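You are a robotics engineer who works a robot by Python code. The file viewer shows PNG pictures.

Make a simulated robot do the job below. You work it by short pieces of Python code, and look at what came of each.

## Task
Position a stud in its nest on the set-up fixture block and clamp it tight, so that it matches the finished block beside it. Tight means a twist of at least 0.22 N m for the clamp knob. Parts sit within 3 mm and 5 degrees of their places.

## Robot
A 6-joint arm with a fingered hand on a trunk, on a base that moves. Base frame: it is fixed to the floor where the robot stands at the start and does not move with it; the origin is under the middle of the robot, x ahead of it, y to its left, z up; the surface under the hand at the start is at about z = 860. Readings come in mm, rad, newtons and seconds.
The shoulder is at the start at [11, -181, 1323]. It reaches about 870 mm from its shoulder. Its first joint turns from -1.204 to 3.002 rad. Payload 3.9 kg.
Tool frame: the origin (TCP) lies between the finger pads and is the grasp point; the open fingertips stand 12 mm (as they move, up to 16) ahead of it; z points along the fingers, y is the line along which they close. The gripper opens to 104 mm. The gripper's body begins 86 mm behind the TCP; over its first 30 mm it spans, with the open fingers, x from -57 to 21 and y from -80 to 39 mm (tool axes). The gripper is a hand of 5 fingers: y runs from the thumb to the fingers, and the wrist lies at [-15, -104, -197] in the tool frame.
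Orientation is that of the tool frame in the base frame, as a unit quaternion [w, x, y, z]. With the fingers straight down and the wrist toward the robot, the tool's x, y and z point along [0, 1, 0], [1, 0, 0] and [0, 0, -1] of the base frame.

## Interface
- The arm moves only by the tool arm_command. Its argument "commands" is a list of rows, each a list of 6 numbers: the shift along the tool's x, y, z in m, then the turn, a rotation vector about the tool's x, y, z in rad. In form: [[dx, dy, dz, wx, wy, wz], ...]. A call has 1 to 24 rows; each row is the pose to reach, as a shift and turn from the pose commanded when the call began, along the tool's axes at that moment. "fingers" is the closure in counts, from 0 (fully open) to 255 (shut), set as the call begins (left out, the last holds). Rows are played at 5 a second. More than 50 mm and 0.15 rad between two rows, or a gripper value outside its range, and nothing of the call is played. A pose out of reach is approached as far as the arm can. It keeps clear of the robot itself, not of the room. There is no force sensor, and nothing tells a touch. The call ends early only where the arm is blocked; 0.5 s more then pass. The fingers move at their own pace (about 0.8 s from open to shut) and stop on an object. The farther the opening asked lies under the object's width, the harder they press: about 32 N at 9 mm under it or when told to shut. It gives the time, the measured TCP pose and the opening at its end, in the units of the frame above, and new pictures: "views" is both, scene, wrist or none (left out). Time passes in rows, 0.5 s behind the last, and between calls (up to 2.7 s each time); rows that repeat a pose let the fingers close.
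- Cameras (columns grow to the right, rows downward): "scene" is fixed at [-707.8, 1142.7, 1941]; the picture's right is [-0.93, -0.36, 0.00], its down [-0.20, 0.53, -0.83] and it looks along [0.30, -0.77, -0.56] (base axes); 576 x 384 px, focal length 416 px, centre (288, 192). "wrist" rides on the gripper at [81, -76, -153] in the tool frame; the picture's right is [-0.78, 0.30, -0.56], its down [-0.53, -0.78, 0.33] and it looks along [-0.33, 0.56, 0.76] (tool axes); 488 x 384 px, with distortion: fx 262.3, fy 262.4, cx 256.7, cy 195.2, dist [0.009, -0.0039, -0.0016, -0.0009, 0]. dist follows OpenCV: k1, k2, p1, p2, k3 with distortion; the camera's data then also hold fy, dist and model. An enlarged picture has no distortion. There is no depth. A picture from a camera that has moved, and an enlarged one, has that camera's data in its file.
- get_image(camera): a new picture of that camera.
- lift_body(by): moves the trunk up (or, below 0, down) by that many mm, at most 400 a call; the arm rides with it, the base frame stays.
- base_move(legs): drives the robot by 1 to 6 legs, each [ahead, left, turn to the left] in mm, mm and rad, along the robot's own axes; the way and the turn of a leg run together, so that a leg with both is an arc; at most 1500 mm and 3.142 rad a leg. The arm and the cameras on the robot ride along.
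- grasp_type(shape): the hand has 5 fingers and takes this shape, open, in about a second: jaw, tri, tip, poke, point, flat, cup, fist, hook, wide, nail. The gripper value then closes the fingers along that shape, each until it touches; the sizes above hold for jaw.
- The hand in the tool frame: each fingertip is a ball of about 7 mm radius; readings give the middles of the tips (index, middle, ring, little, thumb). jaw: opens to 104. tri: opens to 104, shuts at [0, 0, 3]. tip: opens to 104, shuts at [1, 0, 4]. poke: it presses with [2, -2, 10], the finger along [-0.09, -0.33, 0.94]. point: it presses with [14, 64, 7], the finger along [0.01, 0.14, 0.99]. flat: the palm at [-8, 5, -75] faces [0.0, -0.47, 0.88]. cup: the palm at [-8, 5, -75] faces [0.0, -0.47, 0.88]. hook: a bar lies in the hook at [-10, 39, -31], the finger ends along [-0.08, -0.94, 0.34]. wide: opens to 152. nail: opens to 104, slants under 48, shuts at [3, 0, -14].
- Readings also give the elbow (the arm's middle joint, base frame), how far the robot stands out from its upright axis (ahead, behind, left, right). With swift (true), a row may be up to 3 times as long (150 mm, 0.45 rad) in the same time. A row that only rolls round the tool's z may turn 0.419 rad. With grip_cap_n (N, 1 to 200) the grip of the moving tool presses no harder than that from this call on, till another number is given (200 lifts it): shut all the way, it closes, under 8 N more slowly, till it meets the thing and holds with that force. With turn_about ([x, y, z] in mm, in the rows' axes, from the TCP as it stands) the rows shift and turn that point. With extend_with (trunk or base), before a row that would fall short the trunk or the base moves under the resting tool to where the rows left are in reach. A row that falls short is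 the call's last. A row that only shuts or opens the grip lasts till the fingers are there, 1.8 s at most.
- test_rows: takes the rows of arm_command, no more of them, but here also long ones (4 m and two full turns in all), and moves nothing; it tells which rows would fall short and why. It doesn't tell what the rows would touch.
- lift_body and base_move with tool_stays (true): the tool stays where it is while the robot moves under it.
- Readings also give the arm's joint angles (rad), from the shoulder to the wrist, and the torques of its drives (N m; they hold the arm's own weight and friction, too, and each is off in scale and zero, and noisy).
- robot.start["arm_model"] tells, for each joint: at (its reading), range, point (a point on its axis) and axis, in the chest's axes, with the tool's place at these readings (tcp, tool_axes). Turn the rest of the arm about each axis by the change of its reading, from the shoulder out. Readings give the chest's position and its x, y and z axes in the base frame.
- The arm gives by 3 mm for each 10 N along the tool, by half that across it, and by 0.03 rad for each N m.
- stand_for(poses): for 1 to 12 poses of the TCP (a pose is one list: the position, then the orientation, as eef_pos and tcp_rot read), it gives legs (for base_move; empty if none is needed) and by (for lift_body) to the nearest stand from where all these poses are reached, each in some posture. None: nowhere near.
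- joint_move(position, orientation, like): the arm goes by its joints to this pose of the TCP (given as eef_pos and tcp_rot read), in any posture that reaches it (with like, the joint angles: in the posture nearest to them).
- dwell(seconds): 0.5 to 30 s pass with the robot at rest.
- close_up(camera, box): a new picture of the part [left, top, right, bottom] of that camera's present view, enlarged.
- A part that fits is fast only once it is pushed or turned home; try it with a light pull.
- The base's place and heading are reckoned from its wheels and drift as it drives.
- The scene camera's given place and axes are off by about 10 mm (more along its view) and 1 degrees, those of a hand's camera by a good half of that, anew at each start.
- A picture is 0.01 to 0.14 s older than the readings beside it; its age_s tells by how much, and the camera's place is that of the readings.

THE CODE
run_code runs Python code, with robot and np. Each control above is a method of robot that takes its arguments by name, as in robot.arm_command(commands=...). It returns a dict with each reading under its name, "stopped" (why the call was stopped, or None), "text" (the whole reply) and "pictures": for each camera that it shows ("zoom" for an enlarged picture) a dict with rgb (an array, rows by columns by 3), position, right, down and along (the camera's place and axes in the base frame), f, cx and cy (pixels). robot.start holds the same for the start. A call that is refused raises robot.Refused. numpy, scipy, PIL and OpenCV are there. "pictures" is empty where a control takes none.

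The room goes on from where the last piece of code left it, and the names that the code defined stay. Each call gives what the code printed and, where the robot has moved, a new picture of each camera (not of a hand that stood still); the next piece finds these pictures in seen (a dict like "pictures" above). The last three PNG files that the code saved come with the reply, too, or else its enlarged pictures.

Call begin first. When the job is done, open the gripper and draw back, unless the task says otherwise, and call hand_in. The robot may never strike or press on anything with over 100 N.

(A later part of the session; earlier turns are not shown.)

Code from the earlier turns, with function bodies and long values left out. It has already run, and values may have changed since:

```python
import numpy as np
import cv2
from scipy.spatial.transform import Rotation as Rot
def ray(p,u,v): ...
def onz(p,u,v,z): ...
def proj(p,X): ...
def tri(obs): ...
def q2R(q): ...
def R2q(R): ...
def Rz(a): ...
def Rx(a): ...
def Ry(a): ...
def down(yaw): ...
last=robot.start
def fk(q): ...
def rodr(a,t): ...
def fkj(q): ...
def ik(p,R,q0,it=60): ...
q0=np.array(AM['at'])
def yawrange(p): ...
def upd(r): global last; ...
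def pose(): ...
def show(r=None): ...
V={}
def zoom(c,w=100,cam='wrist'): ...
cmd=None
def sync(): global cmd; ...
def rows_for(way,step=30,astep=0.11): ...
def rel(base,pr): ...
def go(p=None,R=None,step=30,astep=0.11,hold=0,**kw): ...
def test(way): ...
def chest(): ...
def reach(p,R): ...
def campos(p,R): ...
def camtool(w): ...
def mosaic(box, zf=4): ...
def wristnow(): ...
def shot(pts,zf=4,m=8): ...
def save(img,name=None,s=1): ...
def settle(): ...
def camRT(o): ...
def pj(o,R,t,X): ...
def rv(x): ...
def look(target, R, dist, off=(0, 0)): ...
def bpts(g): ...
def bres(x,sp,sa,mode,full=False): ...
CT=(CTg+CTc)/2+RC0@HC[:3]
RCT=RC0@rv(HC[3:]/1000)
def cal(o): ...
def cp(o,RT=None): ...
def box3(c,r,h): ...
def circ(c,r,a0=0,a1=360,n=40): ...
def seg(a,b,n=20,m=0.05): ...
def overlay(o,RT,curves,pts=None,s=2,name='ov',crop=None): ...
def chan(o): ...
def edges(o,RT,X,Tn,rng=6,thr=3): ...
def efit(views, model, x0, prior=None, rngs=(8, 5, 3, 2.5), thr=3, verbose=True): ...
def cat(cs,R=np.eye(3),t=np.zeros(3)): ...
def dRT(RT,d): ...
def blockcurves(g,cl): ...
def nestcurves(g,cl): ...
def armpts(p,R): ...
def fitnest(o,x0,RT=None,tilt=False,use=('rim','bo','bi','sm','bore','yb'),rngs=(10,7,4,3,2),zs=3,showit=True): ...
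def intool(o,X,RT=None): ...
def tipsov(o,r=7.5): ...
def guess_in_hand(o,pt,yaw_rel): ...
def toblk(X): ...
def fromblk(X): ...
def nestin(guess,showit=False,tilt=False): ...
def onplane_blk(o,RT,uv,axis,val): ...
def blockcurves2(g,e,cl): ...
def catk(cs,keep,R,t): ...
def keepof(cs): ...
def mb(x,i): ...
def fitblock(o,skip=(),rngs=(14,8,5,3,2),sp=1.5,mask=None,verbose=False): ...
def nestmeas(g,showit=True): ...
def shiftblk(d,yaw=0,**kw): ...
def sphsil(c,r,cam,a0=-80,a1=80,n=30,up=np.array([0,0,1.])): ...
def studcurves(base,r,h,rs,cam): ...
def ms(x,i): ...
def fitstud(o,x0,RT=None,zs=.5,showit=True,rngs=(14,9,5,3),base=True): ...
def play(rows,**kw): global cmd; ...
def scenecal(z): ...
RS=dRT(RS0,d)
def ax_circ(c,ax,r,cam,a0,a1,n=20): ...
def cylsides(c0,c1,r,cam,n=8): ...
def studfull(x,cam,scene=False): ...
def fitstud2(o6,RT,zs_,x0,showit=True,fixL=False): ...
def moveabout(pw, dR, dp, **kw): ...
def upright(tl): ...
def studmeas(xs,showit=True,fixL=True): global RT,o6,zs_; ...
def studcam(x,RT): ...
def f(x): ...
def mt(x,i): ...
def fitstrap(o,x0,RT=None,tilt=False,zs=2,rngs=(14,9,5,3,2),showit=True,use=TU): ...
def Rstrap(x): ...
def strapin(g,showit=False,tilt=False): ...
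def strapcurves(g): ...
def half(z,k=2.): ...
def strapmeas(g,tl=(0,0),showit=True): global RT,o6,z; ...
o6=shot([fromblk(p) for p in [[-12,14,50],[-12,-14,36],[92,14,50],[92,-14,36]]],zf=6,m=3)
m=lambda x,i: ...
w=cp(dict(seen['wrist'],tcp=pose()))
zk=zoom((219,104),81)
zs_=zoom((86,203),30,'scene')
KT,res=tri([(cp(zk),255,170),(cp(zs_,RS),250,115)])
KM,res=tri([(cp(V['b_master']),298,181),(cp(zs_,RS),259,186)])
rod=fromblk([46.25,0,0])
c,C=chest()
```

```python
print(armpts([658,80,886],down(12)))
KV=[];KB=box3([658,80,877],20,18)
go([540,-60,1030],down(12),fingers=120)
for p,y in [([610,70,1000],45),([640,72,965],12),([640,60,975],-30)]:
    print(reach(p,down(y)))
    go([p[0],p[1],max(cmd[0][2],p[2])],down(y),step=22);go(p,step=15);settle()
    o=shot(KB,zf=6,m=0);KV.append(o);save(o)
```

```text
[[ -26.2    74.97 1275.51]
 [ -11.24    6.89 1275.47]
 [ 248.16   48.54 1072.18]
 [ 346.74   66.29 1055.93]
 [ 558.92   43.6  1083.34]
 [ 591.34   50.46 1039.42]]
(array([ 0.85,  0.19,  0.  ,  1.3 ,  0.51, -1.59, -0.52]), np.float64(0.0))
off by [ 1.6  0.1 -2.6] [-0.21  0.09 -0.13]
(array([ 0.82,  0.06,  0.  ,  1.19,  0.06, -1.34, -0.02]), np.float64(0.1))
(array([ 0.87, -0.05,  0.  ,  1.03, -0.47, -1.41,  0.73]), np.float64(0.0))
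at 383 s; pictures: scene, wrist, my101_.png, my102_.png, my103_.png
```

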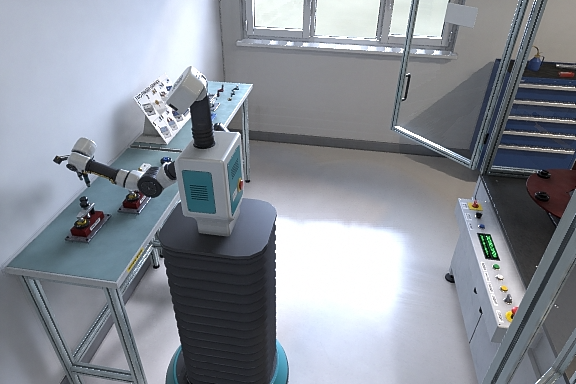

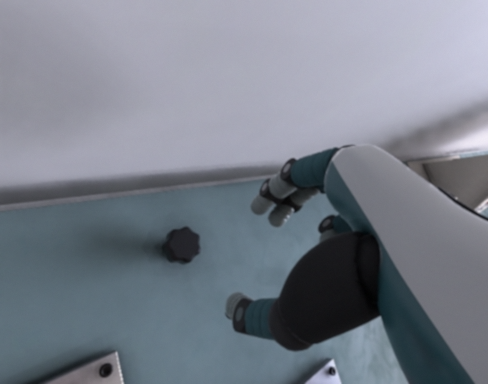

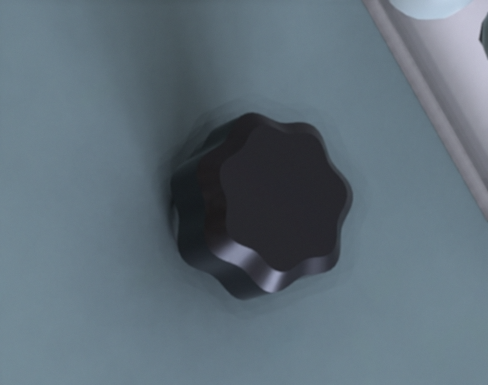

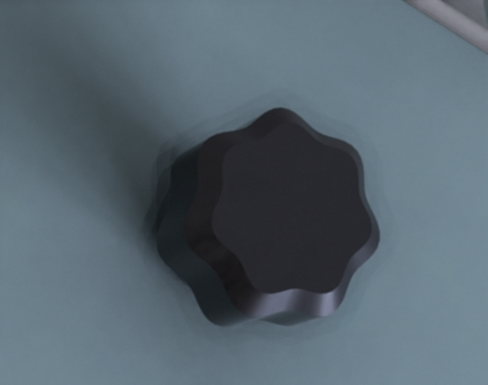

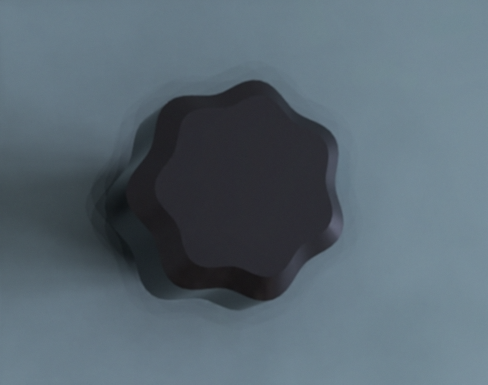

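```python
KVc=[cp(o) for o in KV]
kt,res=tri([(o,*x) for o,x in zip(KVc,[(285,196),(292,207),(247,185)])]);print(kt,res)
for uv in [(281,107),(357,147),(379,238),(333,313),(250,316)]:
    d=onz(KVc[1],*uv,kt[2]-3)-kt;print(np.hypot(*d[:2]),np.degrees(np.arctan2(d[1],d[0]))%(360/7))
def star(R0,A,ph,z,a0,a1,n):
    a=np.radians(np.linspace(a0,a1,n,endpoint=False));r=R0+A*np.cos(7*(a-np.radians(ph)));dr=-7*A*np.sin(7*(a-np.radians(ph)))
    T=np.c_[dr*np.cos(a)-r*np.sin(a),dr*np.sin(a)+r*np.cos(a),0*a];return np.c_[r*np.cos(a),r*np.sin(a),np.full(n,z)],T/np.linalg.norm(T,axis=1,keepdims=True)
def knobcurves(g,ph,cl):
    R0,A,ch,H,Rt,At,rh,Hh=g;a=np.degrees(np.arctan2(cl[1],cl[0]))
    return dict(far=star(R0,A,ph,-ch,a+100,a+260,60),near=star(R0,A,ph,-H,a-65,a+65,44),top=star(Rt,At,ph,0,0,360,84),sh=star(R0,A,ph,-ch,a-70,a+70,44),hub=circ([0,0,-Hh],rh,a-50,a+50,16))
```

```text
[660.86  79.94 891.24] [array([-4.5, -0.3]), array([ 1. , -3.4]), array([ 4.2, -1.8])]
16.168476880158632 38.99533920969952
16.91679269180855 37.95209584776268
17.185262065684668 36.647691503553204
18.04633184874148 38.443309441064216
17.830709417281533 43.811649575099125
at 383 s; pictures: none, as the robot has not moved
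```

```python
KU=('far','near','top')
CLk=[cal(o)[1]-kt for o in KV]
def mk(x,i):
    RT=dRT(cal(KV[i]),np.r_[x[12+3*i:15+3*i],0,0,0]);C=knobcurves(x[4:12],x[3],CLk[i]);return (RT,*cat([C[k] for k in KU],np.eye(3),x[:3]))
d0=[]
for o,uv in zip(KVc,[(285,196),(292,207),(247,185)]): d0.append(kt-onz(o,*uv,kt[2]))
x0=np.r_[kt,39,16,1.2,3,17,12.8,1.0,9,31,np.ravel(d0)]
x,E,s=efit(KV,mk,x0,prior=lambda y:np.r_[y[12:]/.6,y[10]-9,y[11]-31],rngs=(10,8,6,4,3,2),thr=1.0);print(x);KX=x.copy();KG=KX[4:12]
save(np.hstack([overlay(o,mk(x,i)[0],[mk(x,i)[1]],E[i],s=2)[100:700,200:800] for i,o in enumerate(KV)]))
o=zk;RT=cal(o);C=knobcurves(KG,KX[3],RT[1]-kt)
m=lambda y,i:(RT,*cat([C[k] for k in KU],np.eye(3),np.r_[y[:2],KX[2]]))
y,E,s=efit([o],m,KX[:2],rngs=(20,12,8,4,2),thr=1);print(y)
a=np.degrees(np.arctan2(*(RT[1]-kt)[1::-1]))
m2=lambda h,i:(RT,*cat([circ([0,0,-h[1]],h[0],a-70,a+70,24)],np.eye(3),np.r_[y,KX[2]]))
h,E,s=efit([o],m2,[9,31],rngs=(10,6,3,2),thr=1);print(h)
save(overlay(o,RT,[m(y,0)[1],m2(h,0)[1]],E[0],s=2))
```

```text
inliers [(159, 188, 0.07), (154, 188, 0.09), (159, 188, 0.1)]
[660.54  80.03 891.99  38.92  15.92   1.08   2.96  14.02  12.97   0.88   9.    31.    -0.68   0.38   0.31   0.55   0.54   0.45   0.13  -0.92  -0.75]
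inliers [(126, 188, 0.15)]
[662.7   78.79]
inliers [(11, 24, 0.09)]
[ 7.44 32.45]
at 383 s; pictures: my104_.png, my105_.png
```

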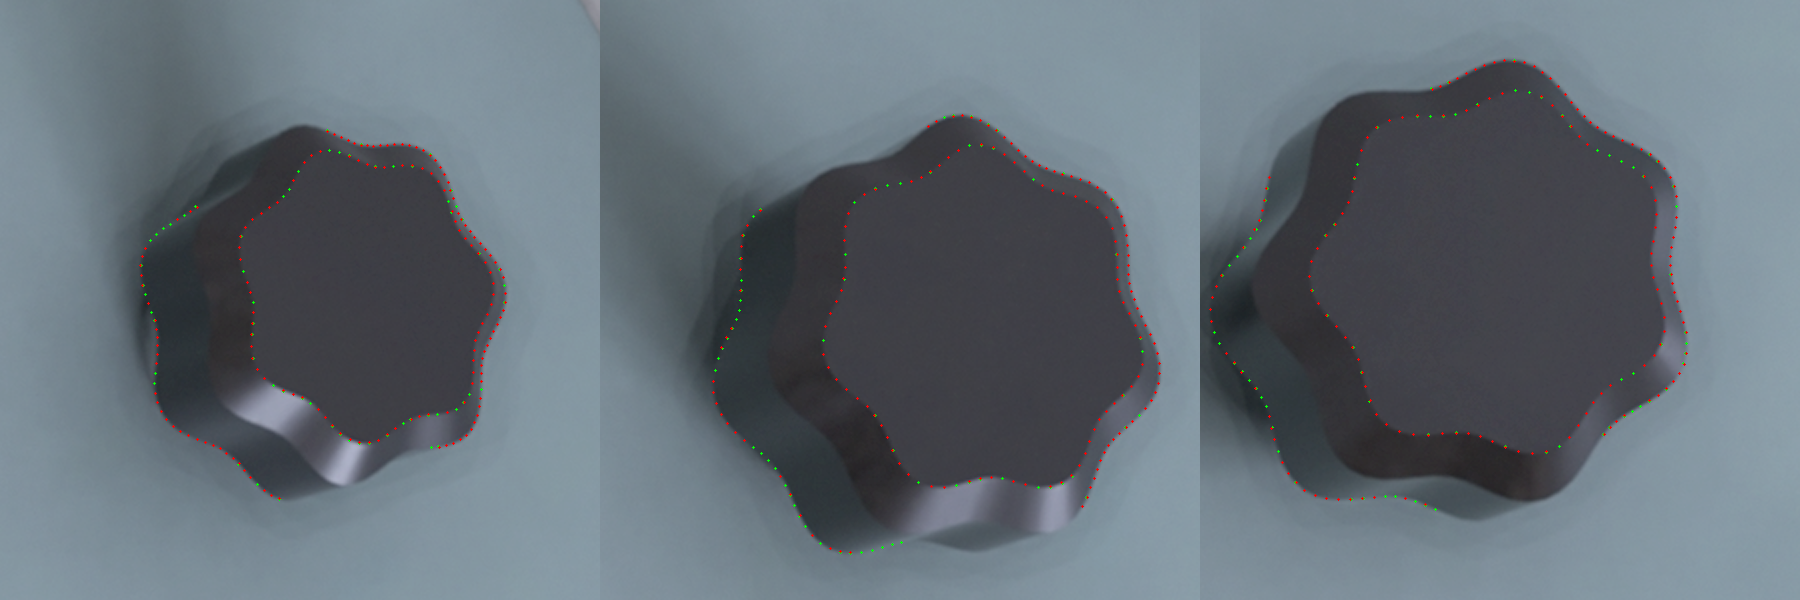

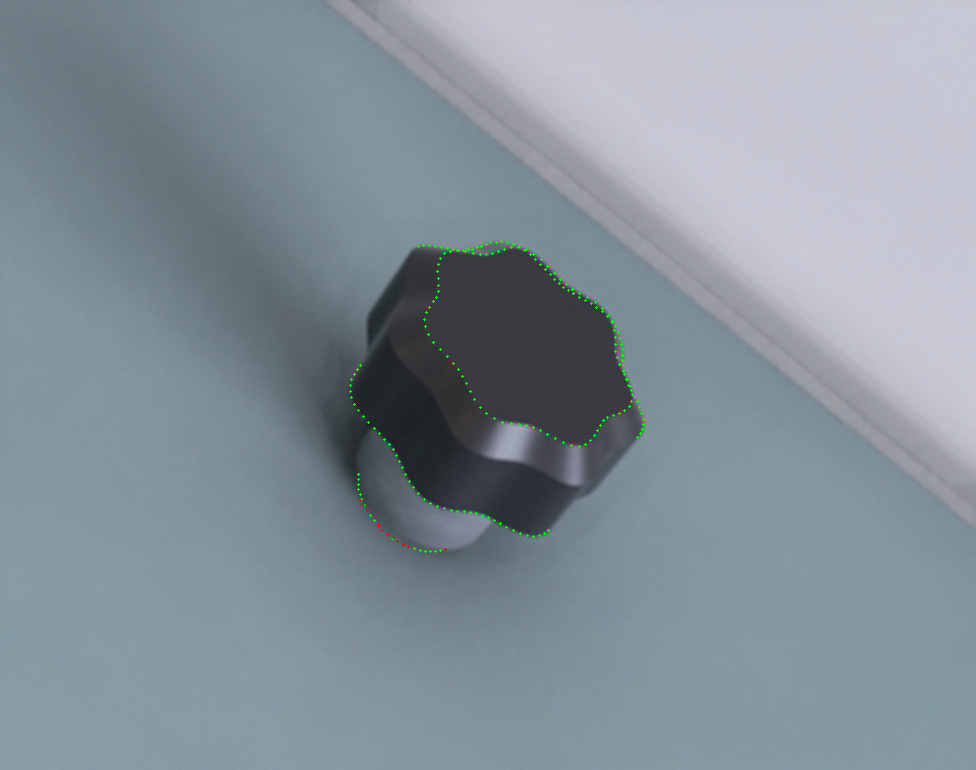

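```python
LP=360/7
def Rknob(x): return Rx(x[4])@Ry(x[5])
def fitknob(o,x0,RT=None,tilt=False,zs=1.5,rngs=(14,9,6,4,3,2),showit=False,use=KU,verbose=True):
    RT=RT or cal(o);x0=np.r_[x0,0,0][:6].astype(float);cl=RT[1]-x0[:3]
    def m(x,i):
        C=knobcurves(KG,x[3],cl);return (RT,*cat([C[k] for k in use],Rknob(x),x[:3]))
    x,E,s=efit([o],m,x0,prior=lambda y:np.r_[(y[2]-x0[2])/zs,(y[4:]-x0[4:])/(2 if tilt else .01)],rngs=rngs,thr=1.0,verbose=verbose)
    if showit: save(overlay(o,RT,[m(x,0)[1]],E[0],s=2))
    return x
def toolyaw(Rt): return np.degrees(np.arctan2(Rt[1,1],Rt[0,1]))
def knobin(g,showit=False,tilt=False,box=None):
    c=RCT.T@(np.array(g[:3])+[0,0,5]-CT);u,v=256.7+262.3*c[0]/c[2],195.2+262.4*c[1]/c[2]
    o=mosaic([u-40,v-32,u+41,v+32],6);x=fitknob(o,guess_in_hand(o,g[:3],g[3]),tilt=tilt,showit=showit)
    R,t=cal(o);e=intool(o,x[:3]);yr=(x[3]-toolyaw(R@RCT.T)+LP/2)%LP-LP/2
    print('  in tool',e,'lobe rel %.2f'%yr,'world',x,'gap',last['finger_gap']);return np.r_[e,yr],x
YK=KX[3]-LP;tg=KX[:3]-down(YK)@[0,1.4,0]
r=test([([tg[0],tg[1],960],down(YK)),([tg[0],tg[1],886],down(YK))]);print(armpts([tg[0],tg[1],886],down(YK)))
go([tg[0],tg[1],960],down(YK),step=15,fingers=140);go([tg[0],tg[1],910],step=10);settle()
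g,x=knobin([0,1.4,18,0],True)
```

```text
every row is in reach
fingertips at the last pose, as now bent (base frame): [[694.0, 82.0, 880.0], [689.0, 64.0, 880.0], [646.0, 58.0, 940.0], [642.0, 47.0, 947.0], [624.0, 88.0, 882.0]]
[[ -26.1    76.77 1277.44]
 [ -11.13    8.69 1277.52]
 [ 245.51   74.17 1077.01]
 [ 341.19   97.69 1052.75]
 [ 553.95   88.23 1083.32]
 [ 586.31   81.05 1039.4 ]]
inliers [(159, 188, 0.09)]
  in tool [ 0.25  1.82 15.37] lobe rel 0.01 world [660.43  80.46 892.65 -12.52  -0.    -0.  ] gap 47.2
at 387 s; pictures: scene, wrist, my106_.png
```

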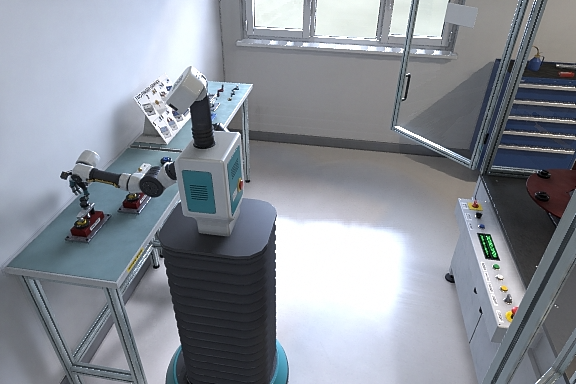

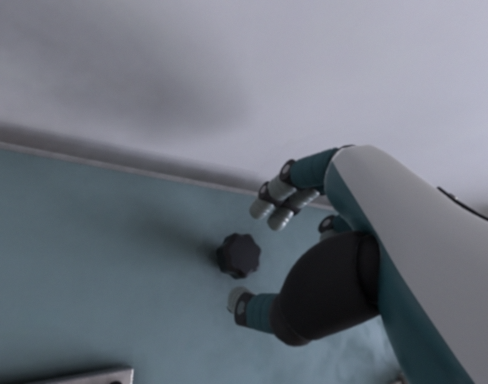

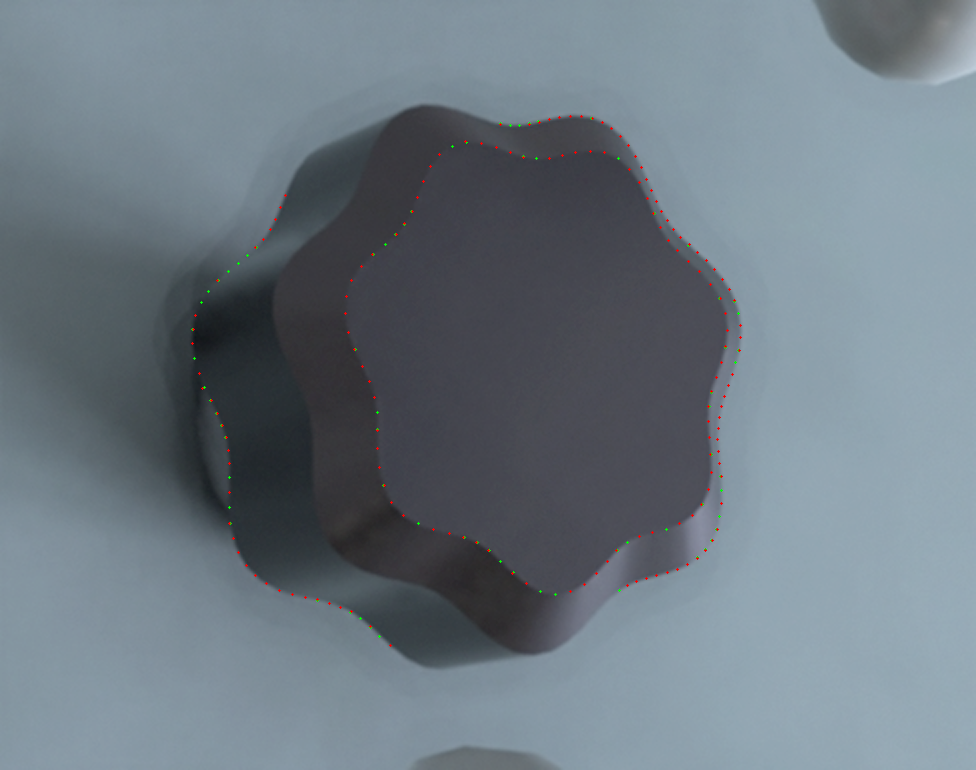

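```python
go(cmd[0]+cmd[1]@[g[0],g[1]-1.4,g[2]+5],step=5);settle();g,x=knobin([0,1.4,-5,0])
if np.abs(g[:3]-[0,1.4,-5]).max()>0.6:
    go(cmd[0]+cmd[1]@[g[0],g[1]-1.4,g[2]+5],step=5);settle();g,x=knobin([0,1.4,-5,0])
go(fingers=172,grip_cap_n=7,hold=3);print(last['finger_gap'],last['fingertips']);g,x=knobin(g,True)
```

```text
off by [-2.24  0.42 -2.33] [0.04 0.32 0.  ]
inliers [(145, 188, 0.11)]
  in tool [-0.13  2.88 -4.92] lobe rel 0.03 world [660.22  80.05 891.74 -12.4   -0.    -0.  ] gap 47.2
inliers [(145, 188, 0.12)]
  in tool [ 0.32  0.92 -5.15] lobe rel 0.01 world [659.68  79.75 892.62 -12.46  -0.    -0.  ] gap 47.2
32.5 [[8.4, 24.3, 5.9], [-9.7, 23.7, 4.1], [-25.2, -7.0, -54.5], [-35.7, -8.7, -61.8], [-0.2, -24.3, 3.5]]
inliers [(145, 188, 0.16)]
  in tool [ 0.27  1.18 -5.2 ] lobe rel -0.21 world [659.93  79.71 892.67 -12.69  -0.    -0.  ] gap 32.5
at 392 s; pictures: scene, wrist, my107_.png
```

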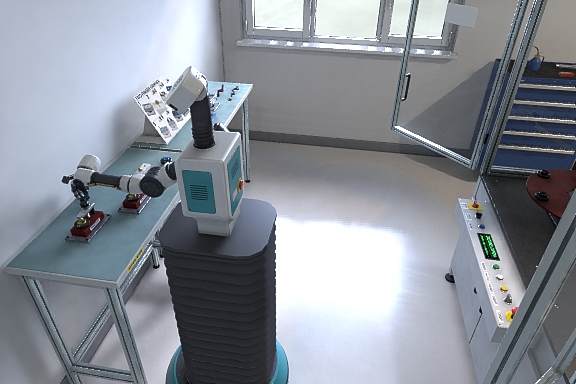

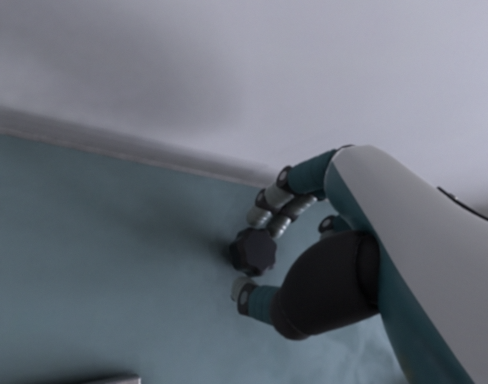

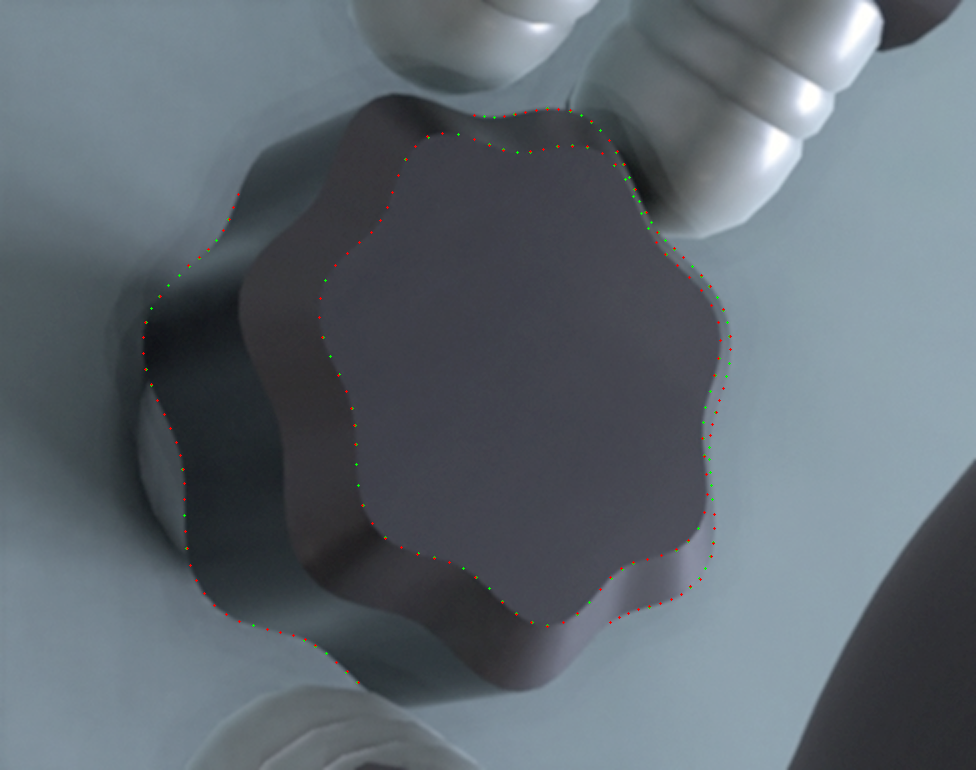

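```python
go(fingers=184,hold=3);print(last['finger_gap'],last['fingertips']);g,x=knobin(g,tilt=True)
go(fingers=200,hold=6);print(last['finger_gap'],last['fingertips']);g,x=knobin(g,tilt=True)
go(cmd[0]+[0,0,5],step=2);settle();print(last['fingertips']);g,x=knobin(g,tilt=True)
upd(robot.dwell(seconds=8));print(last['fingertips']);g,x=knobin(g,True,tilt=True)
```

```text
29.0 [[8.8, 20.0, 3.9], [-9.1, 21.2, 4.3], [-25.1, -6.7, -62.8], [-35.9, -7.0, -67.3], [-0.1, -21.6, 3.7]]
inliers [(140, 188, 0.1)]
  in tool [-0.04  0.47 -5.37] lobe rel -0.25 world [659.05  79.61 892.84 -12.72   0.56  -1.31] gap 29.0
28.2 [[8.8, 20.0, 3.9], [-9.0, 21.1, 3.9], [-25.2, -3.6, -64.7], [-37.9, -4.6, -69.7], [-0.1, -21.6, 3.7]]
inliers [(135, 188, 0.09)]
  in tool [-0.02  0.23 -5.26] lobe rel 0.15 world [658.94  79.57 892.73 -12.32  -0.02  -0.89] gap 28.2
off by [-2.55  0.16 -2.44] [0.2 0.3 0. ]
[[8.8, 20.0, 3.9], [-9.0, 21.1, 3.9], [-25.2, -3.6, -64.7], [-37.9, -4.6, -69.7], [-0.1, -21.6, 3.7]]
inliers [(138, 188, 0.09)]
  in tool [-0.03  0.21 -5.19] lobe rel 0.13 world [658.99  79.61 897.01 -12.39  -0.17  -0.77] gap 27.8
[[9.0, 20.6, 4.0], [-9.0, 21.1, 3.9], [-25.2, -3.6, -64.7], [-37.9, -4.6, -69.7], [0.3, -21.0, 1.7]]
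inliers [(142, 188, 0.1)]
  in tool [-0.17  0.68 -5.39] lobe rel 1.60 world [659.42  79.37 897.15 -10.92   0.84   0.48] gap 29.0
at 404 s; pictures: scene, wrist, my108_.png
```

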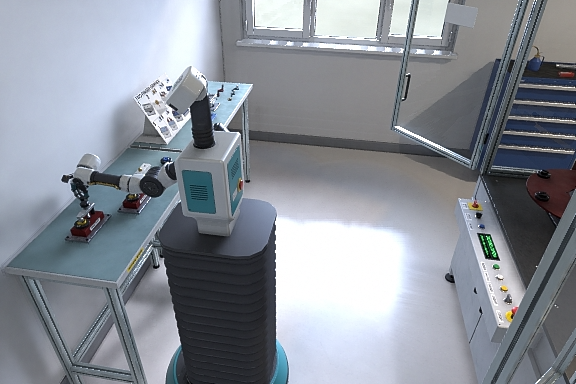

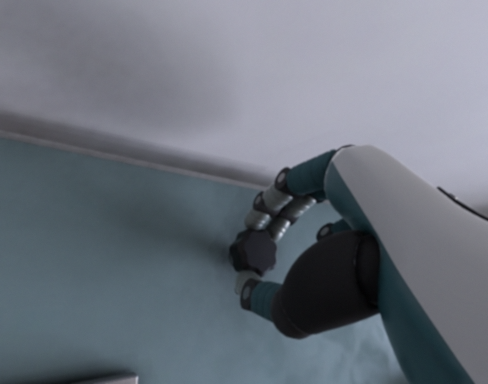

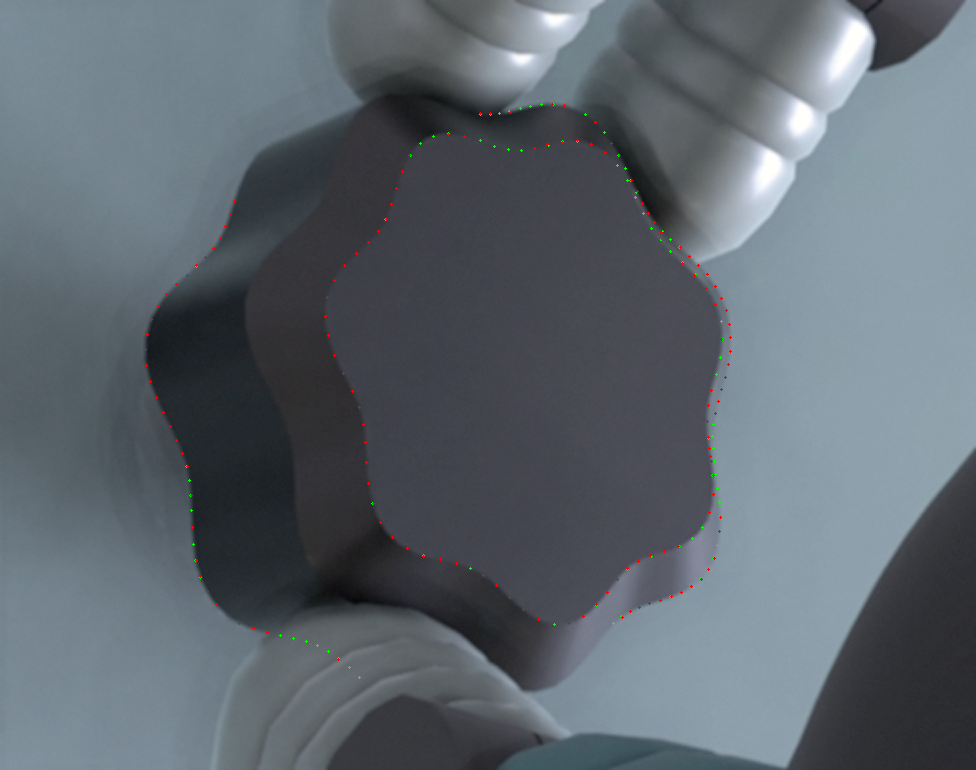

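```python
def yawrange2(p,qmin=-0.08):
    q,e=ik(np.array(p,float),down(30),q0,100)
    if e>1: return None
    out=[];qs=q
    for s in (-1,1):
        q=qs.copy();y=30
        while abs(y)<200:
            q2,e=ik(np.array(p,float),down(y+5*s),q,25)
            if e>1 or q2[1]<qmin or q2[5]<-1.97 or q2[3]<0.35: break
            q=q2;y+=5*s
        out.append(y)
    return out
for z in (-360,-380):
    for x_ in (510,540,570,600): print(z,x_,[(y,yawrange2([x_,y,z])) for y in (-430,-390,-350,-310,-270)])
c,C=chest();print(C.T@(rod+[0,0,75]-c),last['trunk travel left (down, up)'])
```

```text
-360 510 [(-430, [-115, 90]), (-390, [-105, 90]), (-350, [-105, 90]), (-310, [-100, 90]), (-270, [-40, 90])]
-360 540 [(-430, [-145, 85]), (-390, [-120, 95]), (-350, [-110, 90]), (-310, [-105, 90]), (-270, [-40, 90])]
-360 570 [(-430, [-130, 70]), (-390, [-135, 85]), (-350, [-140, 95]), (-310, [-120, 110]), (-270, [-45, 95])]
-360 600 [(-430, [-115, 55]), (-390, [-115, 70]), (-350, [-120, 80]), (-310, [-125, 90]), (-270, [-50, 95])]
-380 510 [(-430, [-120, 100]), (-390, [-115, 90]), (-350, [-110, 90]), (-310, [-105, 90]), (-270, [-40, 90])]
-380 540 [(-430, [-145, 80]), (-390, [-130, 100]), (-350, [-120, 95]), (-310, [-115, 95]), (-270, [-45, 95])]
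-380 570 [(-430, [-125, 65]), (-390, [-130, 80]), (-350, [-135, 90]), (-310, [-140, 105]), (-270, [-45, 115])]
-380 600 [(-430, [-110, 55]), (-390, [-115, 65]), (-350, [-120, 75]), (-310, [-120, 85]), (-270, [-50, 95])]
[ 494.88 -323.15 -291.62] [-380.0, 77.0]
at 404 s; pictures: none, as the robot has not moved
```

```python
go(cmd[0]+[0,0,35],step=8);go([620,20,935],down(10),step=14,astep=0.06)
upd(robot.lift_body(by=74));show()
upd(robot.base_move(legs=[[-75,0,0]]));settle();sync();show();g,x=knobin(g,tilt=True)
c,C=chest();print(C.T@(rod+[0,0,75]-c))
Y0=100
r=test([([rod[0],rod[1],1010],down(y)) for y in (30,65,Y0)]+[([rod[0],rod[1],978],down(y)) for y in (Y0,60,20,-20,-60,-90,-106)]+[([rod[0],rod[1],968],down(y)) for y in (-106,-60,-20,20,60,Y0)])
```

```text
off by [-1.55  0.86 -2.94] [0.04 0.32 0.  ]
{'clock': 409.0, 'eef_pos': [619.8, 19.4, 1005.9], 'tcp_rot': [-0.002, 0.642, 0.767, -0.003], 'finger_gap': 28.6, 'joint angles': [0.686, 0.155, 0.0, 1.286, 0.134, -1.332, -0.009], 'robot x, y, heading': [-63.5, 179.5, 0.217], 'chest position': [-90.1, 171.8, 1348.2]}
{'clock': 411.4, 'eef_pos': [546.1, 3.4, 1007.4], 'tcp_rot': [-0.001, 0.642, 0.767, -0.002], 'finger_gap': 28.6, 'joint angles': [0.686, 0.155, 0.0, 1.29, 0.133, -1.335, -0.007], 'robot x, y, heading': [-140.6, 169.3, 0.213], 'chest position': [-163.7, 154.9, 1347.4]}
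inliers [(137, 188, 0.12)]
  in tool [ 0.14  0.83 -5.13] lobe rel 0.18 world [ 546.9     3.98 1011.46   10.31    0.43    0.5 ] gap 28.6
[ 567.83 -322.78 -370.47]
every row is in reach
fingertips at the last pose, as now bent (base frame): [[446.0, -18.0, 964.0], [464.0, -15.0, 964.0], [484.0, -37.0, 1033.0], [496.0, -36.0, 1038.0], [462.0, -58.0, 966.0]]
at 411 s; pictures: scene, wrist, 885_zoom.png
```

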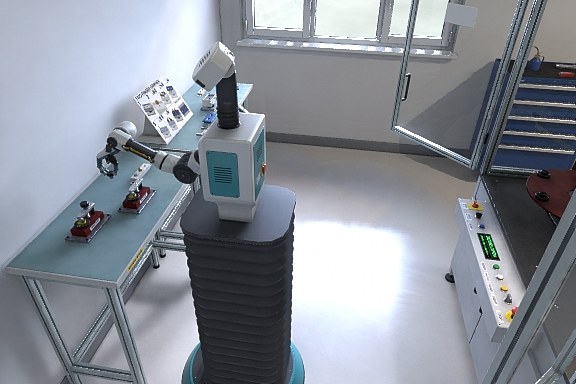

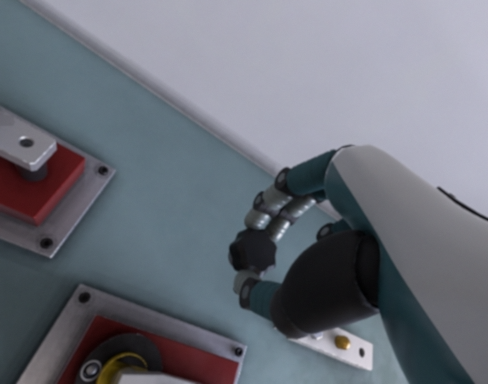

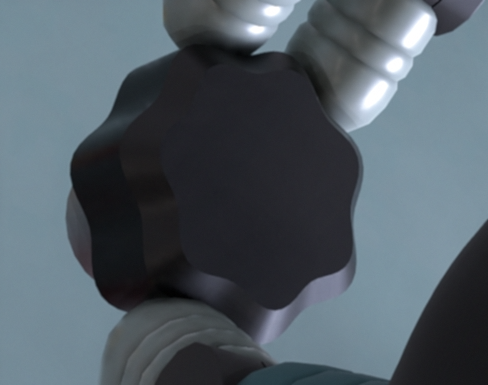

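```python
HANDPOLY=np.array([(225,232),(243,190),(280,158),(345,140),(488,200),(488,384),(385,384),(372,325),(295,345),(262,328),(228,310)],np.float32)
def vismask(X,RT):
    c=(X-RT[1])@RT[0];uv=np.c_[256.7+262.3*c[:,0]/c[:,2],195.2+262.4*c[:,1]/c[:,2]]
    k=np.array([cv2.pointPolygonTest(HANDPOLY,(float(a),float(b)),False)<0 for a,b in uv])
    cl=toblk(RT[1]);Xb=np.array([toblk(p) for p in X])
    for z in (36,42,48):
        P=Xb+(cl-Xb)*((z-Xb[:,2:3])/(cl[2]-Xb[:,2:3]));k&=~((P[:,0]>-11)&(P[:,0]<92)&(abs(P[:,1])<14))
    for z in (0,6,12):
        P=Xb+(cl-Xb)*((z-Xb[:,2:3])/(cl[2]-Xb[:,2:3]));k&=~(np.hypot(P[:,0],P[:,1])<30)
    for z in (0,12,24):
        P=Xb+(cl-Xb)*((z-Xb[:,2:3])/(cl[2]-Xb[:,2:3]));k&=~(np.hypot(P[:,0]-78.5,P[:,1])<10.5)
    return k
def blockcam(zf=3,rngs=(12,8,5,3,2)):
    w=wristnow();uv=np.array([proj(w,fromblk(p)) for p in [[-58,50,-29],[-58,-50,-29],[122,50,-29],[122,-50,-29],[100,32,0],[100,-32,0]]])
    o=mosaic([uv[:,0].min()-6,uv[:,1].min()-6,min(uv[:,0].max()+6,375),uv[:,1].max()+6],zf)
    RT,X,E=fitblock(o,skip=('p1','p2','st','hp','H'),rngs=rngs,sp=2,mask=vismask);return o,RT,X,E
def knobmeas(g,showit=False,tl=None):
    global RT,o6,ob
    ob,RT,X,E=blockcam()
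    c=RCT.T@(np.array(g[:3])+[0,0,5]-CT);u,v=256.7+262.3*c[0]/c[2],195.2+262.4*c[1]/c[2]
    o6=mosaic([u-40,v-32,u+41,v+32],6);Rt=RT[0]@RCT.T;p=RT[1]-Rt@CT
    x=fitknob(o6,np.r_[p+Rt@g[:3],toolyaw(Rt)+g[3]],RT=RT,tilt=True,verbose=False)
    top=toblk(x[:3]);bot=toblk(x[:3]+Rknob(x)@[0,0,-31.3])
    g=np.r_[intool(o6,x[:3],RT),(x[3]-toolyaw(Rt)+LP/2)%LP-LP/2]
    print('yaw %.1f'%toolyaw(Rt),'top',top,'bot',bot,'tilt',x[4:],'in tool',g,'TCP-cmd',toblk(p)-toblk(cmd[0]),'Rerr',Rot.from_matrix(Rt@cmd[1].T).as_rotvec()*57.3,'gap',last['finger_gap'])
    if showit: save(overlay(ob,RT,[X],E,s=1));save(overlay(o6,RT,[cat([c_ for k,c_ in knobcurves(KG,x[3],RT[1]-x[:3]).items() if k in KU],Rknob(x),x[:3])[0]],s=1))
    return dict(top=top,bot=bot,x=x,p=toblk(p),Rt=Rt,cmd=cmd,g=g)
def atyaw(y,z,off=(0,0),gxy=(0.1,0.7)):
    return np.r_[(fromblk([46.25+off[0],off[1],0])-down(y)@[gxy[0],gxy[1],0])[:2],z],down(y)
go(*atyaw(Y0,1008),step=14,astep=0.07);go(*atyaw(Y0,997),step=4);settle()
M=[knobmeas(g,True)];save(zoom((137,183),30,'scene'))
```

```text
inliers [(152, 194, 0.11)]
yaw 99.8 top [ 47.79  -0.7  100.76] bot [47.29 -1.43 69.47] tilt [0.6  1.49] in tool [ 0.1   0.26 -5.38  0.08] TCP-cmd [ 1.09 -0.7  -1.44] Rerr [ 0.01  0.16 -0.19] gap 29.4
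at 419 s; pictures: scene, wrist, my109_.png, my110_.png, my111_.png
```

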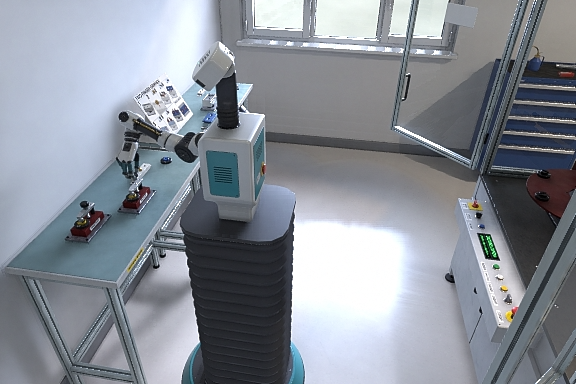

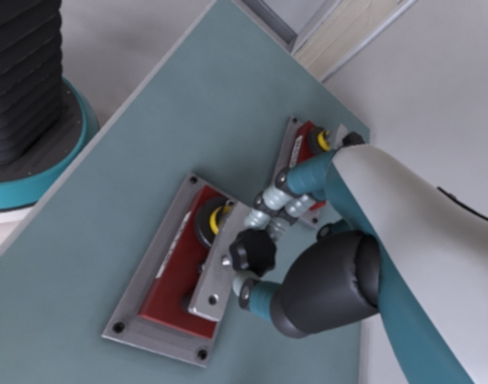

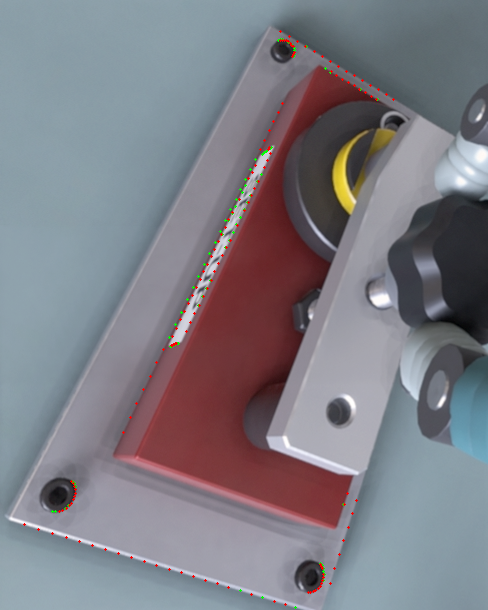

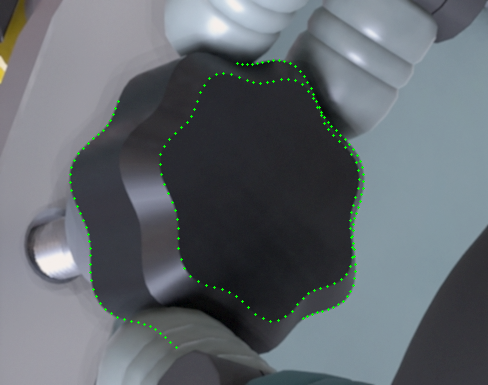

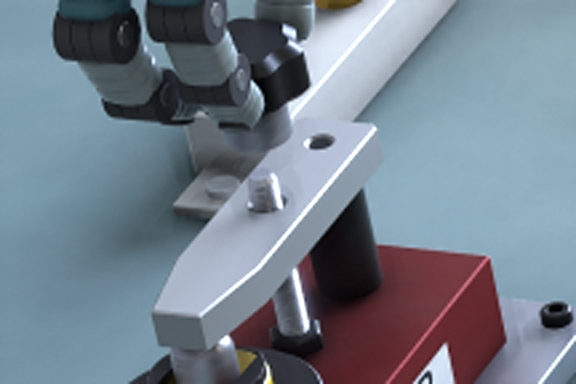

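```python
YS_=[Y0-LP/2*k for k in range(9)]
for y in YS_[1:]:
    go(*atyaw(y,997),astep=0.08);settle();M.append(knobmeas(M[-1]['g'],showit=(y==YS_[-1])))
    if y==YS_[4]: zmid=zoom((137,183),30,'scene')
save(np.hstack([zmid['rgb'],zoom((137,183),30,'scene')['rgb']]))
```

```text
inliers [(210, 244, 0.08)]
yaw 74.4 top [ 48.19  -0.34 101.21] bot [47.3  -0.65 69.93] tilt [1.46 0.92] in tool [ 0.09  0.24 -5.36  0.1 ] TCP-cmd [ 1.5  -0.13 -0.97] Rerr [ 0.29 -0.    0.09] gap 29.4
inliers [(205, 223, 0.1)]
yaw 48.8 top [ 47.89  -0.66 100.86] bot [47.18 -0.53 69.57] tilt [1.33 0.04] in tool [-0.12  0.25 -5.22  0.66] TCP-cmd [ 1.19 -0.43 -1.19] Rerr [0.21 0.05 0.26] gap 28.9
inliers [(168, 217, 0.11)]
yaw 22.7 top [ 47.4   -1.06 101.11] bot [46.98 -0.69 69.81] tilt [ 0.89 -0.5 ] in tool [ 0.33  0.27 -5.16 -0.79] TCP-cmd [ 1.29 -0.62 -0.87] Rerr [-0.01  0.24 -0.14] gap 28.9
inliers [(101, 116, 0.09)]
yaw -2.7 top [ 47.3   -0.51 101.15] bot [47.23  0.05 69.85] tilt [ 0.34 -0.98] in tool [ 0.11  0.25 -5.09 -0.05] TCP-cmd [ 1.18 -0.12 -0.77] Rerr [-0.11  0.34  0.18] gap 28.6
inliers [(123, 167, 0.37)]
yaw -28.4 top [ 47.61  -1.34 102.25] bot [47.86 -0.67 70.96] tilt [-0.19 -1.31] in tool [ 0.14  0.22 -5.14  0.03] TCP-cmd [ 1.7  -1.02  0.29] Rerr [0.01 0.19 0.21] gap 28.6
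inliers [(118, 198, 0.09)]
yaw -54.4 top [ 47.06  -1.37 100.48] bot [47.66 -0.8  69.19] tilt [-0.84 -1.27] in tool [ 0.04  0.27 -4.99  0.03] TCP-cmd [ 1.18 -1.15 -1.34] Rerr [-0.05  0.05 -0.11] gap 28.6
inliers [(83, 161, 0.11)]
yaw -79.9 top [ 47.56  -1.55 100.46] bot [47.92 -1.18 69.17] tilt [-0.51 -0.79] in tool [-0.25  0.6  -5.09  1.06] TCP-cmd [ 1.42 -1.21 -1.45] Rerr [0.04 0.09 0.08] gap 28.9
inliers [(89, 168, 0.08)]
yaw -105.6 top [ 47.36  -0.87 100.32] bot [48.26 -0.93 69.04] tilt [-1.62 -0.24] in tool [ 0.14  0.61 -4.87 -0.08] TCP-cmd [ 1.19 -0.96 -1.37] Rerr [-0.15  0.06  0.16] gap 28.4
at 437 s; pictures: scene, wrist, my112_.png, my113_.png, my114_.png
```

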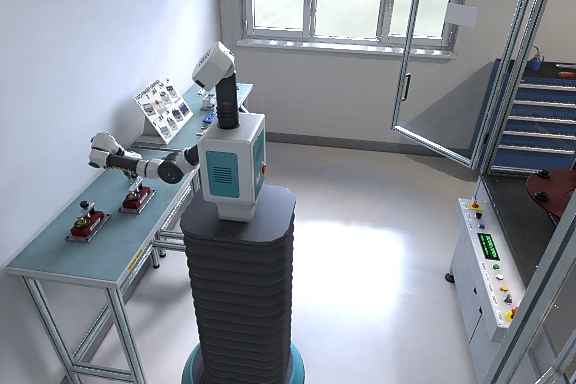

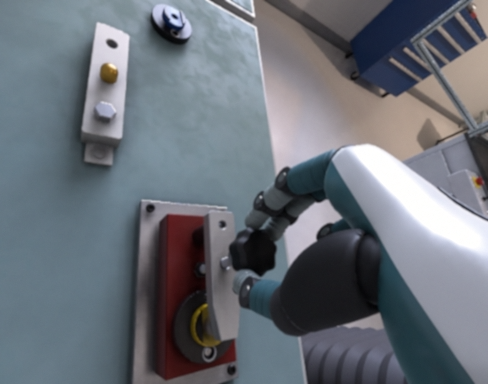

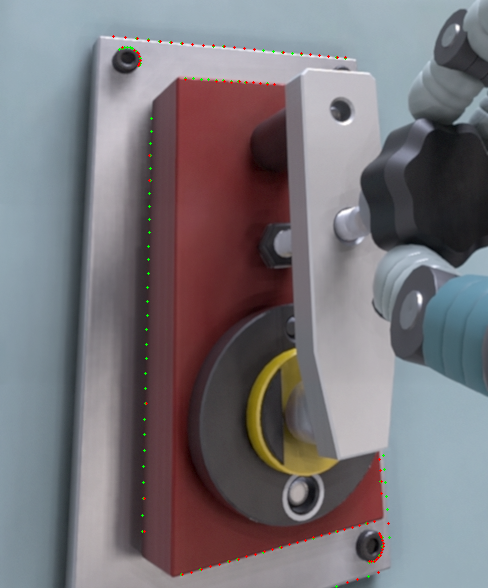

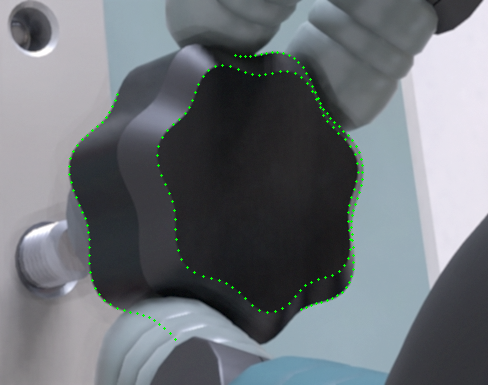

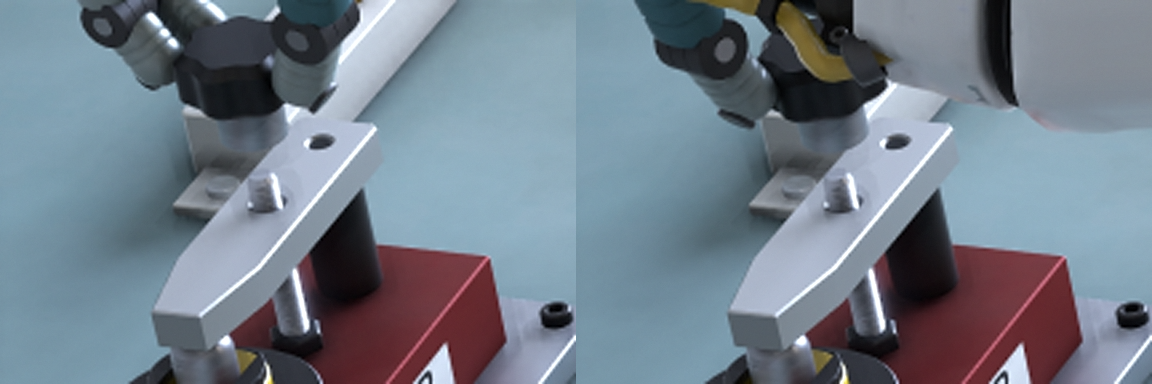

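```python
OFF=np.array([-1.3,0.7]);GXY=(0.1,0.3)
def arc(y0,y1,z0,z1,dy=6.5):
    n=max(1,int(np.ceil(abs(y1-y0)/dy)));return [atyaw(y0+(y1-y0)*i/n,z0+(z1-z0)*i/n,OFF,GXY) for i in range(1,n+1)]
play(arc(YS_[-1],Y0,997,997,7));go(*atyaw(Y0,989,OFF,GXY),step=2);settle()
m_=knobmeas(M[-1]['g']);g=m_['g']
e=m_['top'][:2]-[46.25,0];print(e)
```

```text
inliers [(153, 195, 0.13)]
yaw 100.0 top [45.7   1.06 92.1 ] bot [45.67  0.9  60.8 ] tilt [0.01 0.29] in tool [ 0.01  0.73 -5.04  0.35] TCP-cmd [ 1.18  0.24 -1.76] Rerr [0.02 0.02 0.04] gap 29.1
[-0.55  1.06]
at 446 s; pictures: scene, wrist, 967_zoom.png, 968_zoom.png, 969_zoom.png
```

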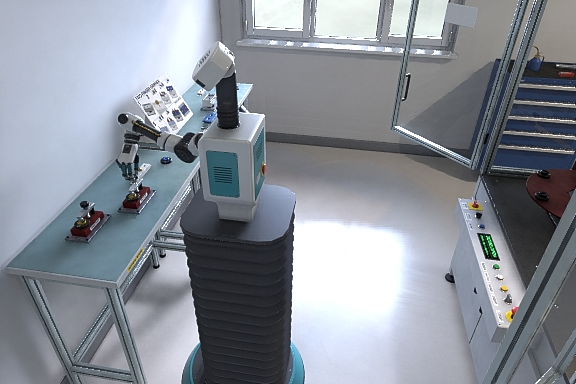

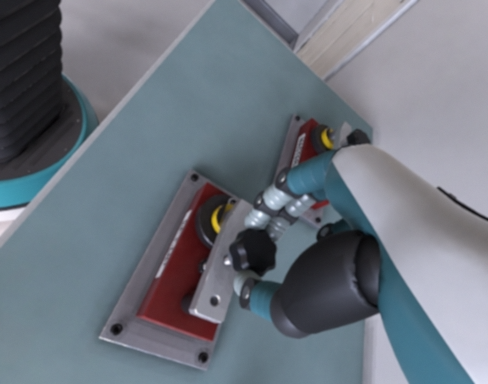

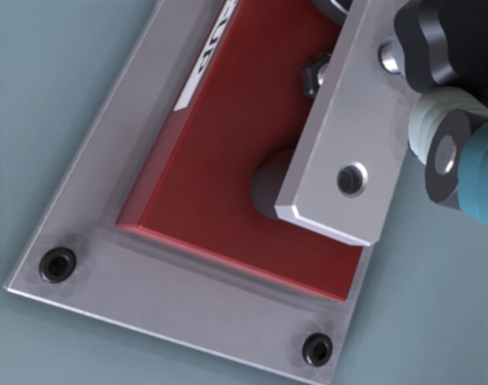

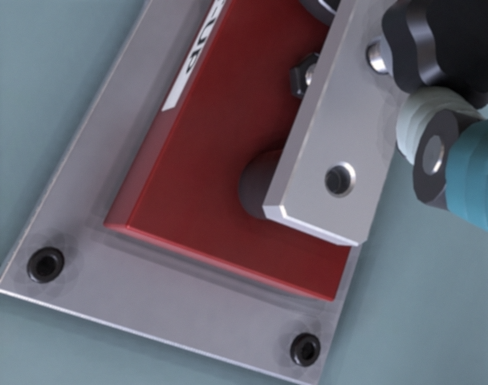

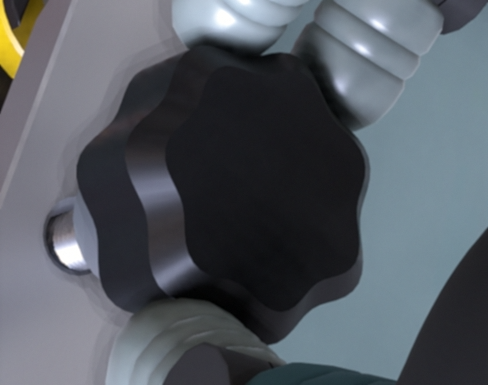

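```python
OFF2=OFF+[0.3,-1.1]
go(*atyaw(Y0,988.5,OFF2,GXY));settle();m_=knobmeas(g);g=m_['g']
def sceneknob(m_):
    z=zoom((137,184),24,'scene');x=m_['x']
    a=np.degrees(np.arctan2(*(RS[1]-x[:3])[1::-1]))
    cs=[cat([circ([0,0,-31.3],8.5,a-90,a+90,20),star(KG[0],KG[1],x[3],-14,a-90,a+90,40)],np.eye(3),x[:3])[0],circ(fromblk([46.25,0,48.1]),5.1,a-90,a+90,14)]
    return overlay(z,RS,cs,s=2)
save(sceneknob(m_))
```

```text
inliers [(159, 195, 0.12)]
yaw 100.0 top [46.36 -0.26 91.76] bot [46.17 -0.37 60.46] tilt [0.29 0.27] in tool [ 0.39  0.69 -4.9  -0.97] TCP-cmd [ 1.51  0.41 -1.46] Rerr [0.02 0.05 0.03] gap 28.6
at 447 s; pictures: scene, wrist, my115_.png
```

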